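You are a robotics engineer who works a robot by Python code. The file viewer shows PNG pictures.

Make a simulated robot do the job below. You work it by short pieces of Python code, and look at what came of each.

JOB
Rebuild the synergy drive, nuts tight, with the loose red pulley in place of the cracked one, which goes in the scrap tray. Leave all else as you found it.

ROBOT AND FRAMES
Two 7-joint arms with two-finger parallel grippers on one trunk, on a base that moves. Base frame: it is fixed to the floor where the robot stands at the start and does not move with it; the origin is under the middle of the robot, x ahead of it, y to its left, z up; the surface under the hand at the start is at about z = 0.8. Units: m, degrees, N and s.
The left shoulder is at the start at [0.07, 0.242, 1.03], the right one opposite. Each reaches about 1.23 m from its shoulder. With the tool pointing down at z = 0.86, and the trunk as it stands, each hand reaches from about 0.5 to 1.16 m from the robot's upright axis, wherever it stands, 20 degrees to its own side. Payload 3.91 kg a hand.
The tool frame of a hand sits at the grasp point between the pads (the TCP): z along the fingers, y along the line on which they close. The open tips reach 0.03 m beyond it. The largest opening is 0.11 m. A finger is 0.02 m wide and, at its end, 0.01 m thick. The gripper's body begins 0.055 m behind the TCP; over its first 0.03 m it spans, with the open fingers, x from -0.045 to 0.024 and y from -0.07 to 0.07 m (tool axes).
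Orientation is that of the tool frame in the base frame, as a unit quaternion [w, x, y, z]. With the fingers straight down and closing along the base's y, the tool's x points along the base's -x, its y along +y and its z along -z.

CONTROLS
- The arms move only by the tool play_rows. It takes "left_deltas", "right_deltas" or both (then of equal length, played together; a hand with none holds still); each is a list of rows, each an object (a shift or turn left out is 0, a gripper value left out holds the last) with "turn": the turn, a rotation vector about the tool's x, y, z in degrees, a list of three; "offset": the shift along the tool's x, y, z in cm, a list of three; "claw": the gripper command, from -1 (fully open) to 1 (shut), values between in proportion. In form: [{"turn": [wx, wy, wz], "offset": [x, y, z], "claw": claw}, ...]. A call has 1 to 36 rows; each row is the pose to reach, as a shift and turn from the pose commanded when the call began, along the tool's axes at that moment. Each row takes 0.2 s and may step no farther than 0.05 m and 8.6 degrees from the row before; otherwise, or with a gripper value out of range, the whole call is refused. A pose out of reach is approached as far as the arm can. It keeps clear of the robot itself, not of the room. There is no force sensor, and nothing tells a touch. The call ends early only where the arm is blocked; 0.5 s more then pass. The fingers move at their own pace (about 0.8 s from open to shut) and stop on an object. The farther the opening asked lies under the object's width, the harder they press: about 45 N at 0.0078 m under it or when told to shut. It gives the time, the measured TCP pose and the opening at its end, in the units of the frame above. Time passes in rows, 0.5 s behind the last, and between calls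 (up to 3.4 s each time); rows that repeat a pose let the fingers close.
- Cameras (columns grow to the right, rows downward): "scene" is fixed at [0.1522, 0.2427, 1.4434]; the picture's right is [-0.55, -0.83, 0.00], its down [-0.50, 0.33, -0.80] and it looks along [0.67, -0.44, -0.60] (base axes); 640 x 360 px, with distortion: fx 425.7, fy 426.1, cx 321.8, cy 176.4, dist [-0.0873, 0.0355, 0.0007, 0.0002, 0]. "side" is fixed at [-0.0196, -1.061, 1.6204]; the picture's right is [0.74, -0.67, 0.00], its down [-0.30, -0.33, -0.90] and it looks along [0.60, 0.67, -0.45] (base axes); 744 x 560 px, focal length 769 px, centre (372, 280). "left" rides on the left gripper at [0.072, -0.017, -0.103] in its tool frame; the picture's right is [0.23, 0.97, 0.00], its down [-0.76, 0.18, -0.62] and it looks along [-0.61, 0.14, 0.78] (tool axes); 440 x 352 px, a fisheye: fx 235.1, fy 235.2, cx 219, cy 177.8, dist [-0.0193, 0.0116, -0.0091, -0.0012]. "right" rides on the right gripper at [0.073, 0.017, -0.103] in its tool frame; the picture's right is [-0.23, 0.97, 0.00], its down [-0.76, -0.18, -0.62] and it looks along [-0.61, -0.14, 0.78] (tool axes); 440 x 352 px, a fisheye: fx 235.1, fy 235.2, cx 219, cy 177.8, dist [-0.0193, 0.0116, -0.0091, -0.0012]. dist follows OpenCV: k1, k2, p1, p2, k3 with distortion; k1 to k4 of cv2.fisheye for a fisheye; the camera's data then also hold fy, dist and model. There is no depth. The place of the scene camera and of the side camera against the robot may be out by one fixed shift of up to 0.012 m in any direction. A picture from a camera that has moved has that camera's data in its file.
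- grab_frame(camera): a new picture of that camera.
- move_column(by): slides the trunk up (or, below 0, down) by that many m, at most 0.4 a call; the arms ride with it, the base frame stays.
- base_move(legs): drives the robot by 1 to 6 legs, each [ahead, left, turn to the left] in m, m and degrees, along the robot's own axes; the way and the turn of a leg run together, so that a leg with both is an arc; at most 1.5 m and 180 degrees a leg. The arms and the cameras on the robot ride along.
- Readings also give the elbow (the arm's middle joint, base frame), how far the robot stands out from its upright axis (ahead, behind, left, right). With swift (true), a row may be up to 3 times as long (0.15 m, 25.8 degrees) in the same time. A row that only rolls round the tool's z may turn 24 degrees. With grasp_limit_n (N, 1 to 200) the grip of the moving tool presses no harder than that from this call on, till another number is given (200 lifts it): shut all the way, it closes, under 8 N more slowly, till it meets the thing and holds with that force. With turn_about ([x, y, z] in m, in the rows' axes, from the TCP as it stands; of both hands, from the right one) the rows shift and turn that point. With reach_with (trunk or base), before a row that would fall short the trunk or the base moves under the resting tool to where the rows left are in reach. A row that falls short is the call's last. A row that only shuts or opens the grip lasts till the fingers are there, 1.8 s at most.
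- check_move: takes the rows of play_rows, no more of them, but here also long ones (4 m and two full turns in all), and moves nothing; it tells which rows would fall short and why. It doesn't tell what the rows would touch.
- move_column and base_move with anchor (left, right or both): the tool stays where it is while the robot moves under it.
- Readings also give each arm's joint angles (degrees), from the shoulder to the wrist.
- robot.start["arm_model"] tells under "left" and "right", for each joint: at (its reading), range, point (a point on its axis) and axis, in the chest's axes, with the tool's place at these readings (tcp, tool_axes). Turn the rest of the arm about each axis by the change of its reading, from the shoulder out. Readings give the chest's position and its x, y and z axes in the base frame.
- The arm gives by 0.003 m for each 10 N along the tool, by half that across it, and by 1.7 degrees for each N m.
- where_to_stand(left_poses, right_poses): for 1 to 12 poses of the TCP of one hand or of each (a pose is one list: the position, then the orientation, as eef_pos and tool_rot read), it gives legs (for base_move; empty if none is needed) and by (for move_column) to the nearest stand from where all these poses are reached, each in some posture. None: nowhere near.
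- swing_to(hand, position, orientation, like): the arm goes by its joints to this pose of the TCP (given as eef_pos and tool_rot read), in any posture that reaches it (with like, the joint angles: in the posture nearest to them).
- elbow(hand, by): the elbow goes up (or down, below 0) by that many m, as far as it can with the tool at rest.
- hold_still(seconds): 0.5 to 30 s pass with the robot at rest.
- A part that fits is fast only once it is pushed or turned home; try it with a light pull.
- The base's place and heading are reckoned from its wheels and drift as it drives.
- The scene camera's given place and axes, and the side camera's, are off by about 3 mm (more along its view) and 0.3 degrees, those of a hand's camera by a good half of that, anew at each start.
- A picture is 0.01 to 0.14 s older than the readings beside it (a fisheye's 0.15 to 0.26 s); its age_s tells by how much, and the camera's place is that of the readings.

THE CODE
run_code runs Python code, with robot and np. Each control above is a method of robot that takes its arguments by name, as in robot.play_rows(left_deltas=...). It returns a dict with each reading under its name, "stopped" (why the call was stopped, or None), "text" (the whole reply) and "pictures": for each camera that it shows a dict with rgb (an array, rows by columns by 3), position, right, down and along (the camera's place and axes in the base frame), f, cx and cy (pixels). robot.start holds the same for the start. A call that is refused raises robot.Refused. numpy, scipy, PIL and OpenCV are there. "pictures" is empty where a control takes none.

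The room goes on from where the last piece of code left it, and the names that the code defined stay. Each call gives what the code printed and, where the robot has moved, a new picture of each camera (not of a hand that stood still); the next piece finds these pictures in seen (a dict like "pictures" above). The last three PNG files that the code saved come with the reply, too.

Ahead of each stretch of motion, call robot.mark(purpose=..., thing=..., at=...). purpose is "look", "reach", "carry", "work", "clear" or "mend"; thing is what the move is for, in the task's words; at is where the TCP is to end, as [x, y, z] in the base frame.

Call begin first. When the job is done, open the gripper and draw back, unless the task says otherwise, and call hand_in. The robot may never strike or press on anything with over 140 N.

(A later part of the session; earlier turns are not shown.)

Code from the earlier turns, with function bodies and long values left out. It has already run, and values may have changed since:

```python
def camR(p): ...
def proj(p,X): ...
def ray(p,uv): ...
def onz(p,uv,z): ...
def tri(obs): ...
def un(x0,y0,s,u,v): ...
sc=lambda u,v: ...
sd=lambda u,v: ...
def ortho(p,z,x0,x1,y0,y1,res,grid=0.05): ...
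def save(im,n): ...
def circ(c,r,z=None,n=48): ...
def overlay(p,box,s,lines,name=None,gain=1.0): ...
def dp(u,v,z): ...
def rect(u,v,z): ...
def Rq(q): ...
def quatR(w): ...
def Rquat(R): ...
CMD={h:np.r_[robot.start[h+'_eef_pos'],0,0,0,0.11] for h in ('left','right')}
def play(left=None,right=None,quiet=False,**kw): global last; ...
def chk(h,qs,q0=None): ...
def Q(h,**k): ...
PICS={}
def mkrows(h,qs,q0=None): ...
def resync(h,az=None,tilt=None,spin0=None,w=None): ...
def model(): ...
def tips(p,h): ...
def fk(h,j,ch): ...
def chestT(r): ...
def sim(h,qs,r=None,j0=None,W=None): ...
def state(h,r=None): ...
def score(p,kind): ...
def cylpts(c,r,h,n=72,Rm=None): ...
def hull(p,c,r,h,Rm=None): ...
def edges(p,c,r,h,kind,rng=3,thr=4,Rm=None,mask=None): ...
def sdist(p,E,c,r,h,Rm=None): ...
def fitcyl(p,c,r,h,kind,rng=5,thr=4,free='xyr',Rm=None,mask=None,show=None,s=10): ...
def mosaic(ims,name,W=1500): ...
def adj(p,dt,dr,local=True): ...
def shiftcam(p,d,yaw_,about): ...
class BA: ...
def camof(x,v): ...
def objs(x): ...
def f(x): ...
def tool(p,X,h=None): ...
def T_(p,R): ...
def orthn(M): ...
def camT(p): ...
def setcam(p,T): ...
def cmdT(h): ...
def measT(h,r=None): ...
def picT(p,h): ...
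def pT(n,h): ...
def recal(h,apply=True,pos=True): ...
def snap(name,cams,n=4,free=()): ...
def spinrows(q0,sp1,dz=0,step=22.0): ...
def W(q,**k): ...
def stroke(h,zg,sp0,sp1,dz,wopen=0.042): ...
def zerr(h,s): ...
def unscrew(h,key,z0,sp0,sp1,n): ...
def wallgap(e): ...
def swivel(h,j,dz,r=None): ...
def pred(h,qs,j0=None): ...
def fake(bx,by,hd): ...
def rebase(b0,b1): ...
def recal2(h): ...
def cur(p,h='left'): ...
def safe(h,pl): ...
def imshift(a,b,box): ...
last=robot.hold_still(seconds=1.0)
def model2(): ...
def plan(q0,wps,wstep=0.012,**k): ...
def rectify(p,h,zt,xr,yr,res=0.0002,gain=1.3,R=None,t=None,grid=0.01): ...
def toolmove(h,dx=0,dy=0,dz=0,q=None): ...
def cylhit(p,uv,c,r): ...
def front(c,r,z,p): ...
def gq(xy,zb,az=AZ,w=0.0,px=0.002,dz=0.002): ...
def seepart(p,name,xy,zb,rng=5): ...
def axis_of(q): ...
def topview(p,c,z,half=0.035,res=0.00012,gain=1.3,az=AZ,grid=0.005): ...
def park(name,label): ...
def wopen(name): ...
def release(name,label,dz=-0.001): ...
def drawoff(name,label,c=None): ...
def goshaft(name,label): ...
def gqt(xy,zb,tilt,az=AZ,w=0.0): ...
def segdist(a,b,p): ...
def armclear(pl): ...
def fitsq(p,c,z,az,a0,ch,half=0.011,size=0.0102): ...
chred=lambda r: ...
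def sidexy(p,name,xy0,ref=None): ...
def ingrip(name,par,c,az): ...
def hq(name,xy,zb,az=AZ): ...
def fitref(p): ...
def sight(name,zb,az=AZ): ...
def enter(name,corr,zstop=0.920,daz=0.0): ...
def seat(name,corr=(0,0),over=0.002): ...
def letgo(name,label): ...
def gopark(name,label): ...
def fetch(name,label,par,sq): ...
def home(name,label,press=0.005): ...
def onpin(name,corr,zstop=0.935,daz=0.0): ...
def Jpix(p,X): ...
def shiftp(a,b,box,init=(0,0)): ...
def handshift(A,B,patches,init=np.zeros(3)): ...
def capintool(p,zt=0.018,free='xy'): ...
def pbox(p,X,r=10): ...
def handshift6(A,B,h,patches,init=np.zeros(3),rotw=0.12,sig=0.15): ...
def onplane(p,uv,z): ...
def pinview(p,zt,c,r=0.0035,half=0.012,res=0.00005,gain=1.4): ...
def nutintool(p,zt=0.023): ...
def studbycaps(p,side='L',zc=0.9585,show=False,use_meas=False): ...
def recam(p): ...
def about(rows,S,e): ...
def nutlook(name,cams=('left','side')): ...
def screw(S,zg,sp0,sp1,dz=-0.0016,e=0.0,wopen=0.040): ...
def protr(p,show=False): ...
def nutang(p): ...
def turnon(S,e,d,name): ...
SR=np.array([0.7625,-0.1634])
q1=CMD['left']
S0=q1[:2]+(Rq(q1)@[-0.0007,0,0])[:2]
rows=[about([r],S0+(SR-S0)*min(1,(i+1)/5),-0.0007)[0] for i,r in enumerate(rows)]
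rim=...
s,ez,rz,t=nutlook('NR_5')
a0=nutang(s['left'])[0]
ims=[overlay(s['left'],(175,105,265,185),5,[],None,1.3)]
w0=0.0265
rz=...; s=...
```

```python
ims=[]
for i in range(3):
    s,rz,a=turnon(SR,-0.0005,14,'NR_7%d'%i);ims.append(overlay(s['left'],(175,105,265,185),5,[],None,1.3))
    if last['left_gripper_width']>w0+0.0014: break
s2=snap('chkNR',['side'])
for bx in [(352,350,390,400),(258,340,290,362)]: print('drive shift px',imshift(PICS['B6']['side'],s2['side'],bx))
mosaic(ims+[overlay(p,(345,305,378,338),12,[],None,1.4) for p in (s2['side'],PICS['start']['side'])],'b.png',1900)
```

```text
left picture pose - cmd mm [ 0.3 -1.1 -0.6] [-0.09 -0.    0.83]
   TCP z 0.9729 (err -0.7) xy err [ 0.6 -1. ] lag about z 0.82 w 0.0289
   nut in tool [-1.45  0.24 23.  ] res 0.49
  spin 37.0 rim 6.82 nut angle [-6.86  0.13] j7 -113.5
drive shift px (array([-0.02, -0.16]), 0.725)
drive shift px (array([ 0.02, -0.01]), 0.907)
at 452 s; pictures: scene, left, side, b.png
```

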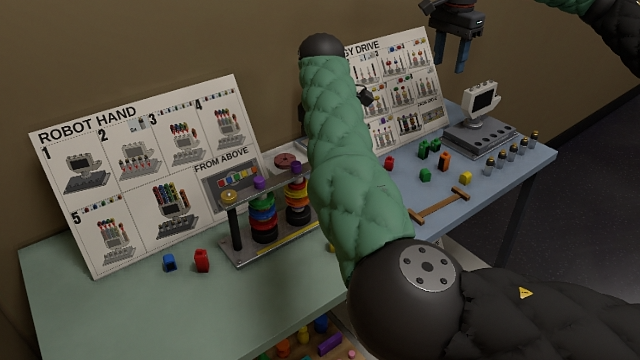

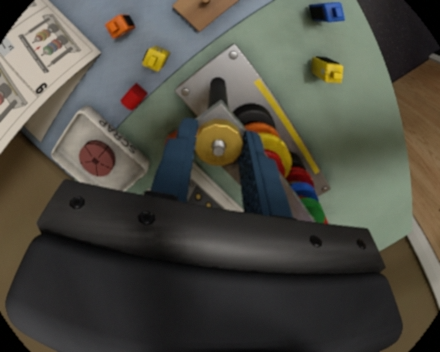

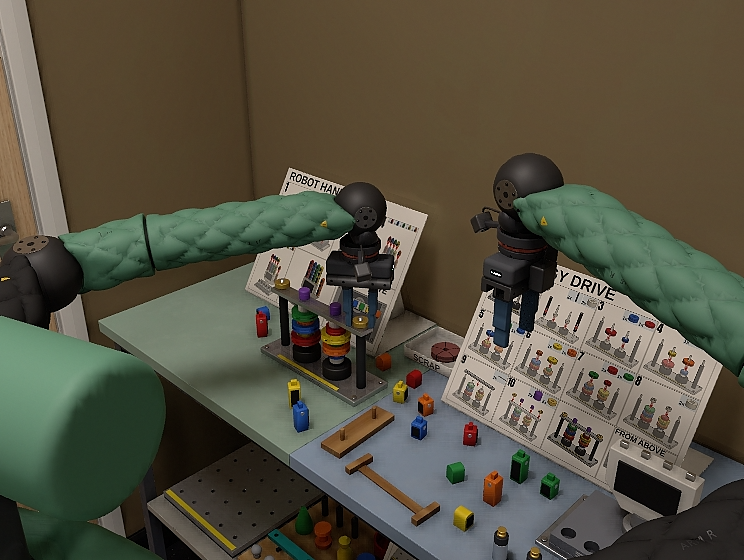

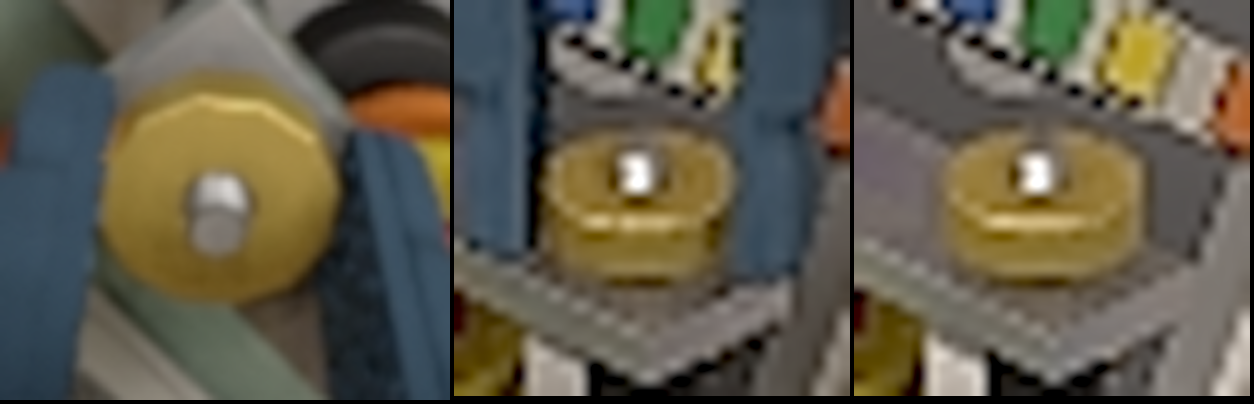

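```python
q0=CMD['left'];w=0.046
qe=np.array([0.62,0.17,1.10,0,0,100,w])
robot.mark(purpose='clear',thing='rebuilt synergy drive',at=list(qe[:3]))
q1=W(q0,w=w)
pl=[q1]+plan(q1,[W(q1,z=1.04,spin=42),qe],v=[0.022,0.038],blend=0.025)
play(left=safe('left',pl))
s=snap('final',['side','scene','left'],n=8);st=PICS['start']
print('left nut',shiftp(st['side'],s['side'],(273,276,293,293)),'\nright nut',shiftp(st['side'],s['side'],(351,314,370,330)),'\nleft cap',shiftp(st['side'],s['side'],(297,285,312,302)),'\nright cap',shiftp(st['side'],s['side'],(328,300,343,317)))
mosaic([overlay(p,(250,265,470,410),4,[],None,1.4) for p in (s['side'],st['side'])],'a.png',1800)
mosaic([overlay(p,(200,135,350,275),6,[],None,1.4) for p in (s['scene'],st['scene'])],'b.png',1850)
mosaic([overlay(p,(90,160,744,560),1.4 and 1,[],None,1.3) for p in (s['side'],st['side'])]+[overlay(p,(0,0,640,360),1,[],None,1.3) for p in (s['scene'],st['scene'])],'c.png',1400)
```

```text
rows 16 wall gap 0.218 j7 [-114.  -79.] end j [108.  36. -91.  70. -79. 104. -79.]
left t=455.9 pos [0.6199 0.1692 1.1002] err mm [-0.1 -0.8  0.2] rot err [0.  0.  0.3] w 0.0455 
   j [108.2, 36.1, -90.8, 70.4, -79.6, 103.8, -78.4] elbow [0.1261, 0.1367, 1.1717] base [0.0058, -0.5812, 34.2] chest [0.0146, -0.5817, 1.0295] [("left joints allow a turn about the tool's z of", [90.0, -250.0])] stop: None
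   left picture pose - cmd mm [0.1 0.2 2.3] [-0.02  0.02  0.32]
left nut (array([-0.0134,  0.1158]), 0.9884733680825639) 
right nut (array([-0.0399, -0.0897]), 0.9787286137261795) 
left cap (array([-0.0428,  0.1178]), 0.9965463223491803) 
right cap (array([-0.1169, -0.0113]), 0.99525076080651)
at 456 s; pictures: scene, left, side, a.png, b.png, c.png
```

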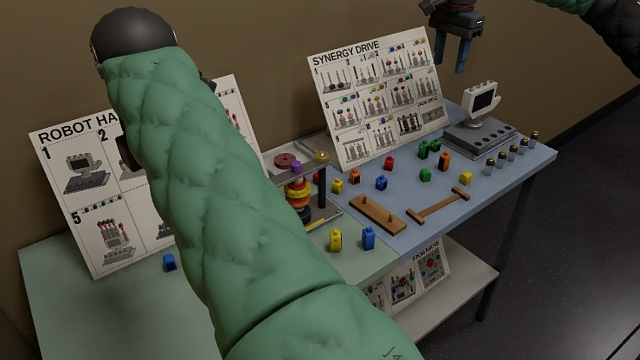

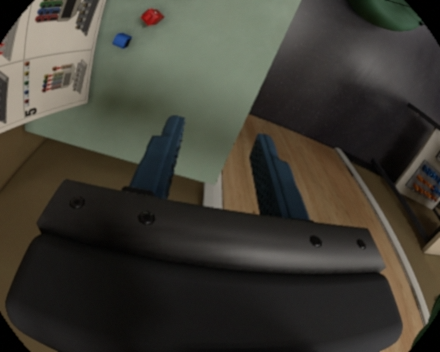

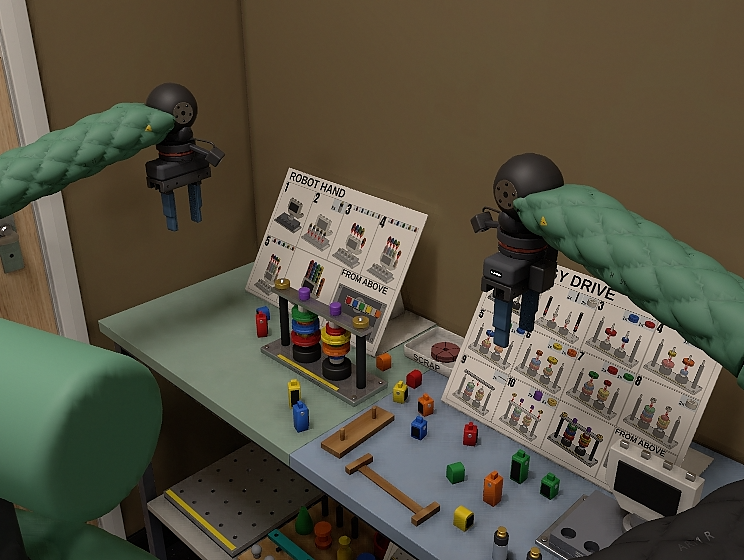

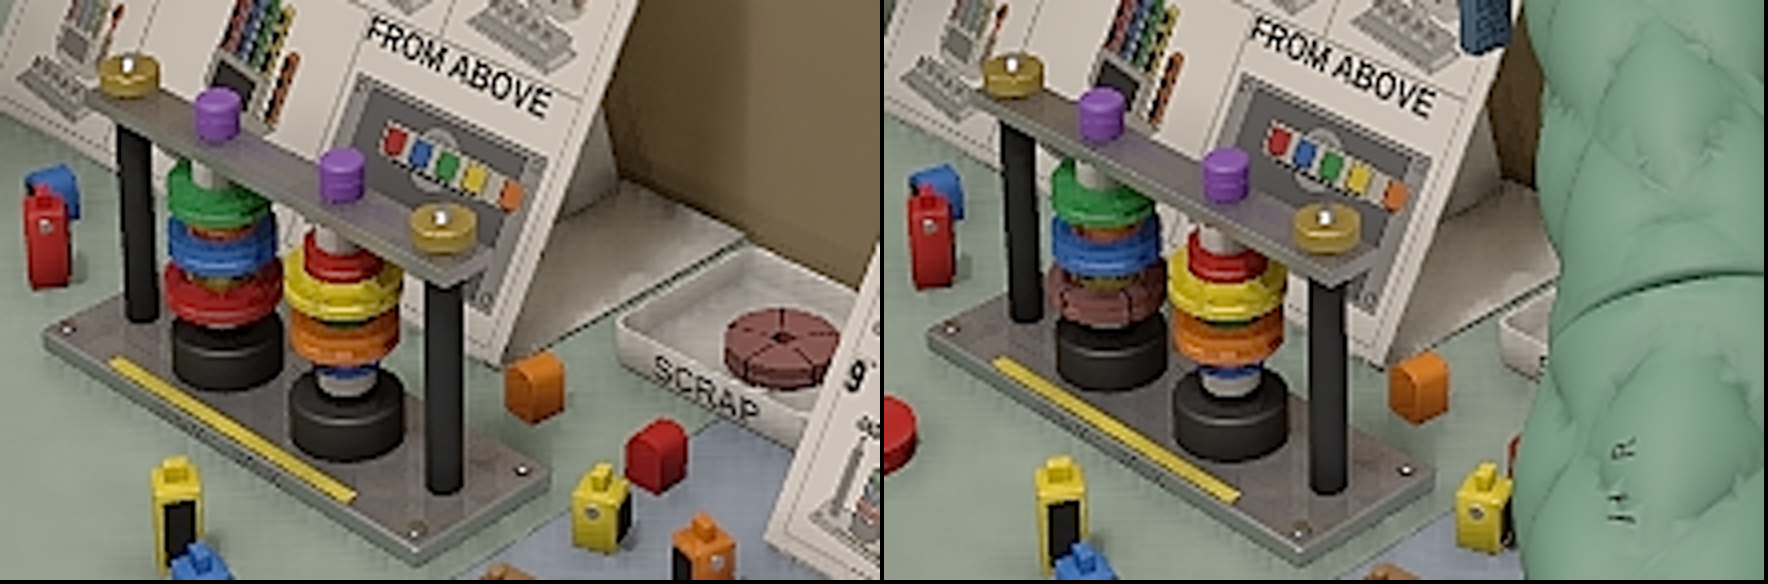

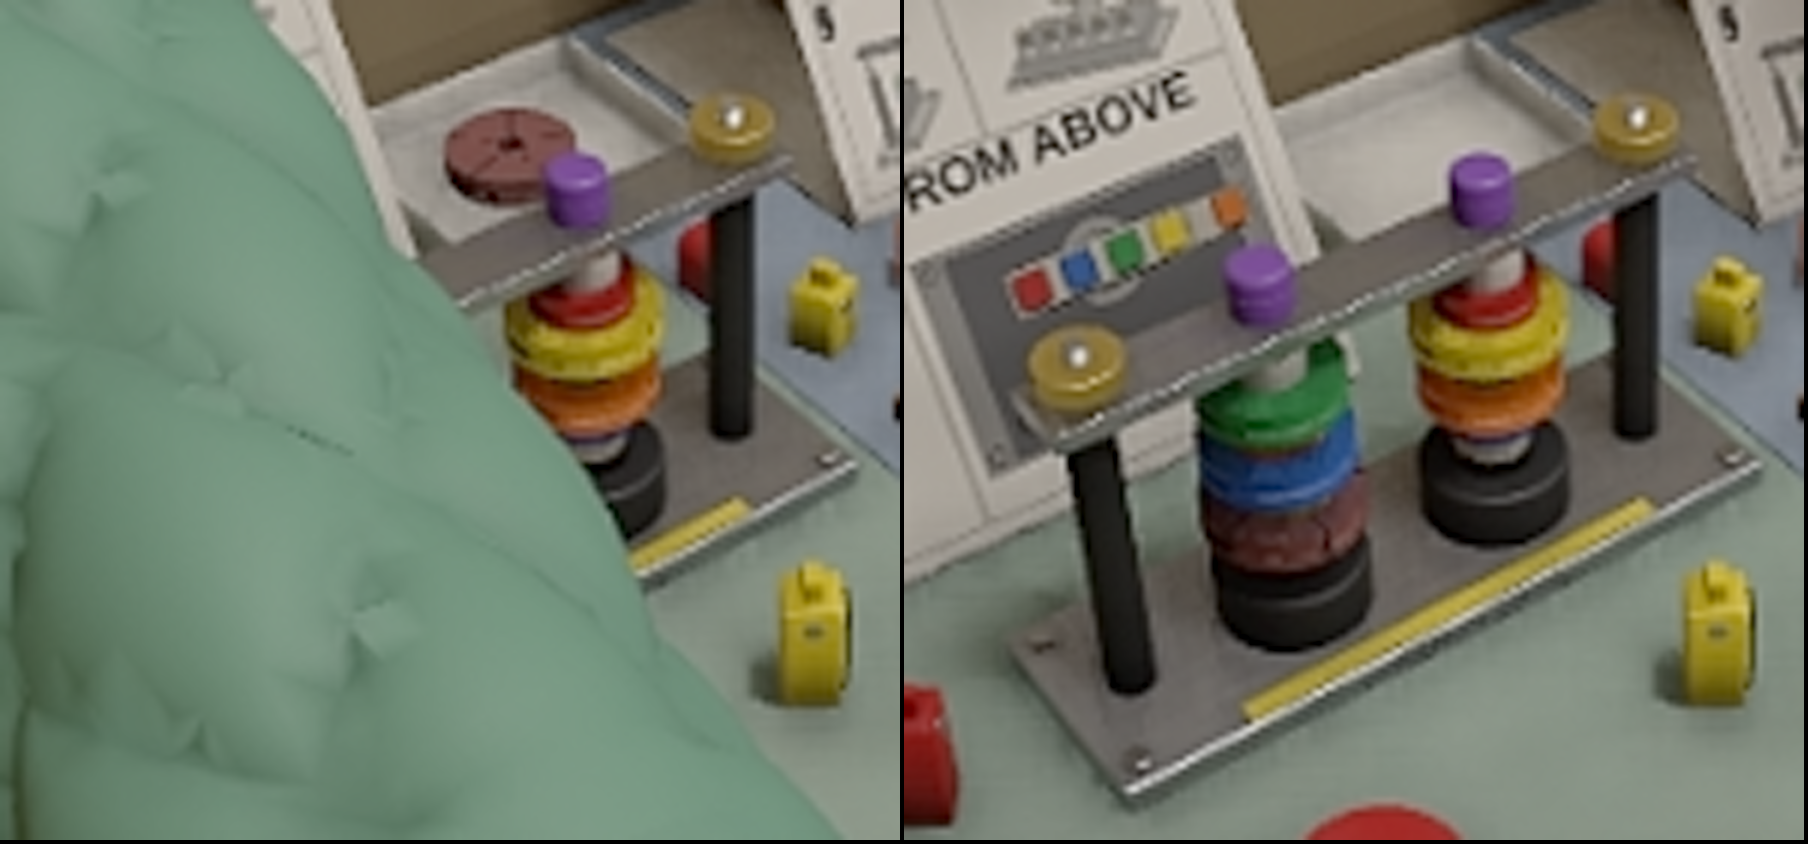

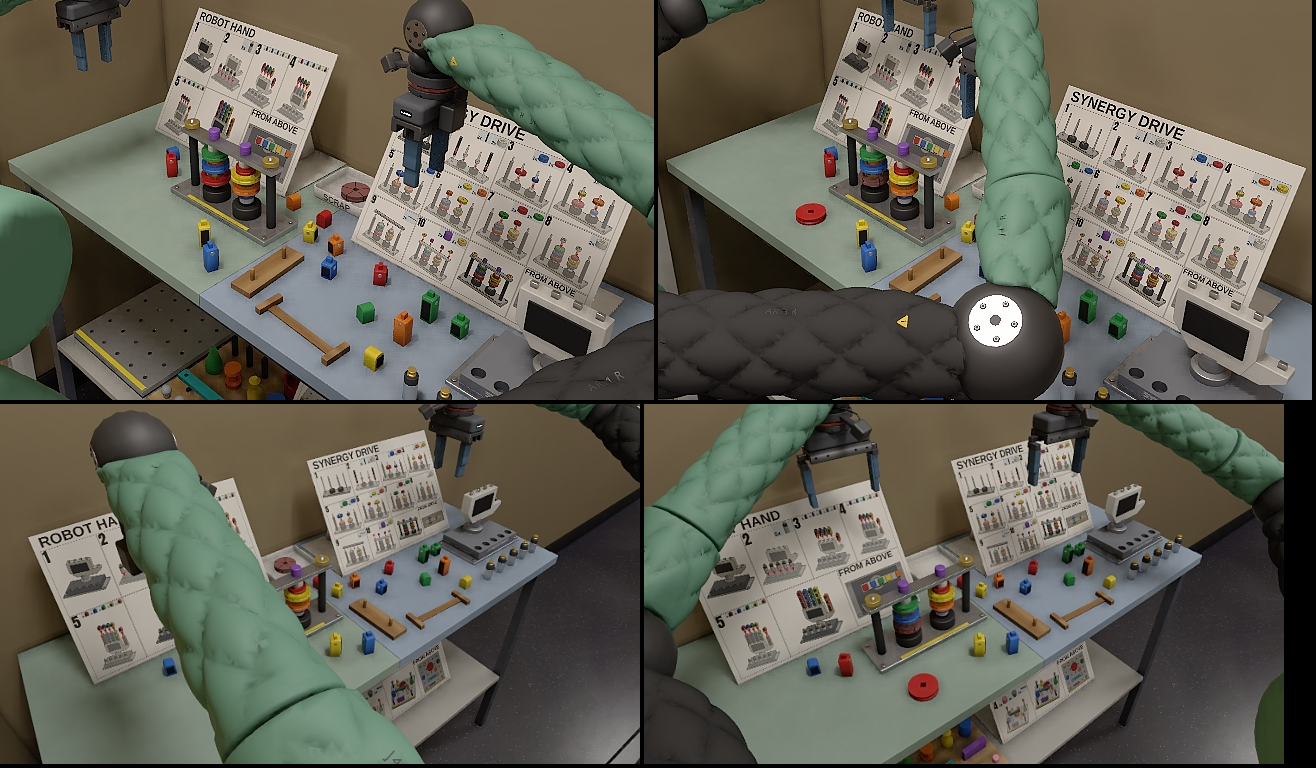

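Request:
hand_in()

```text
Handed in.
```

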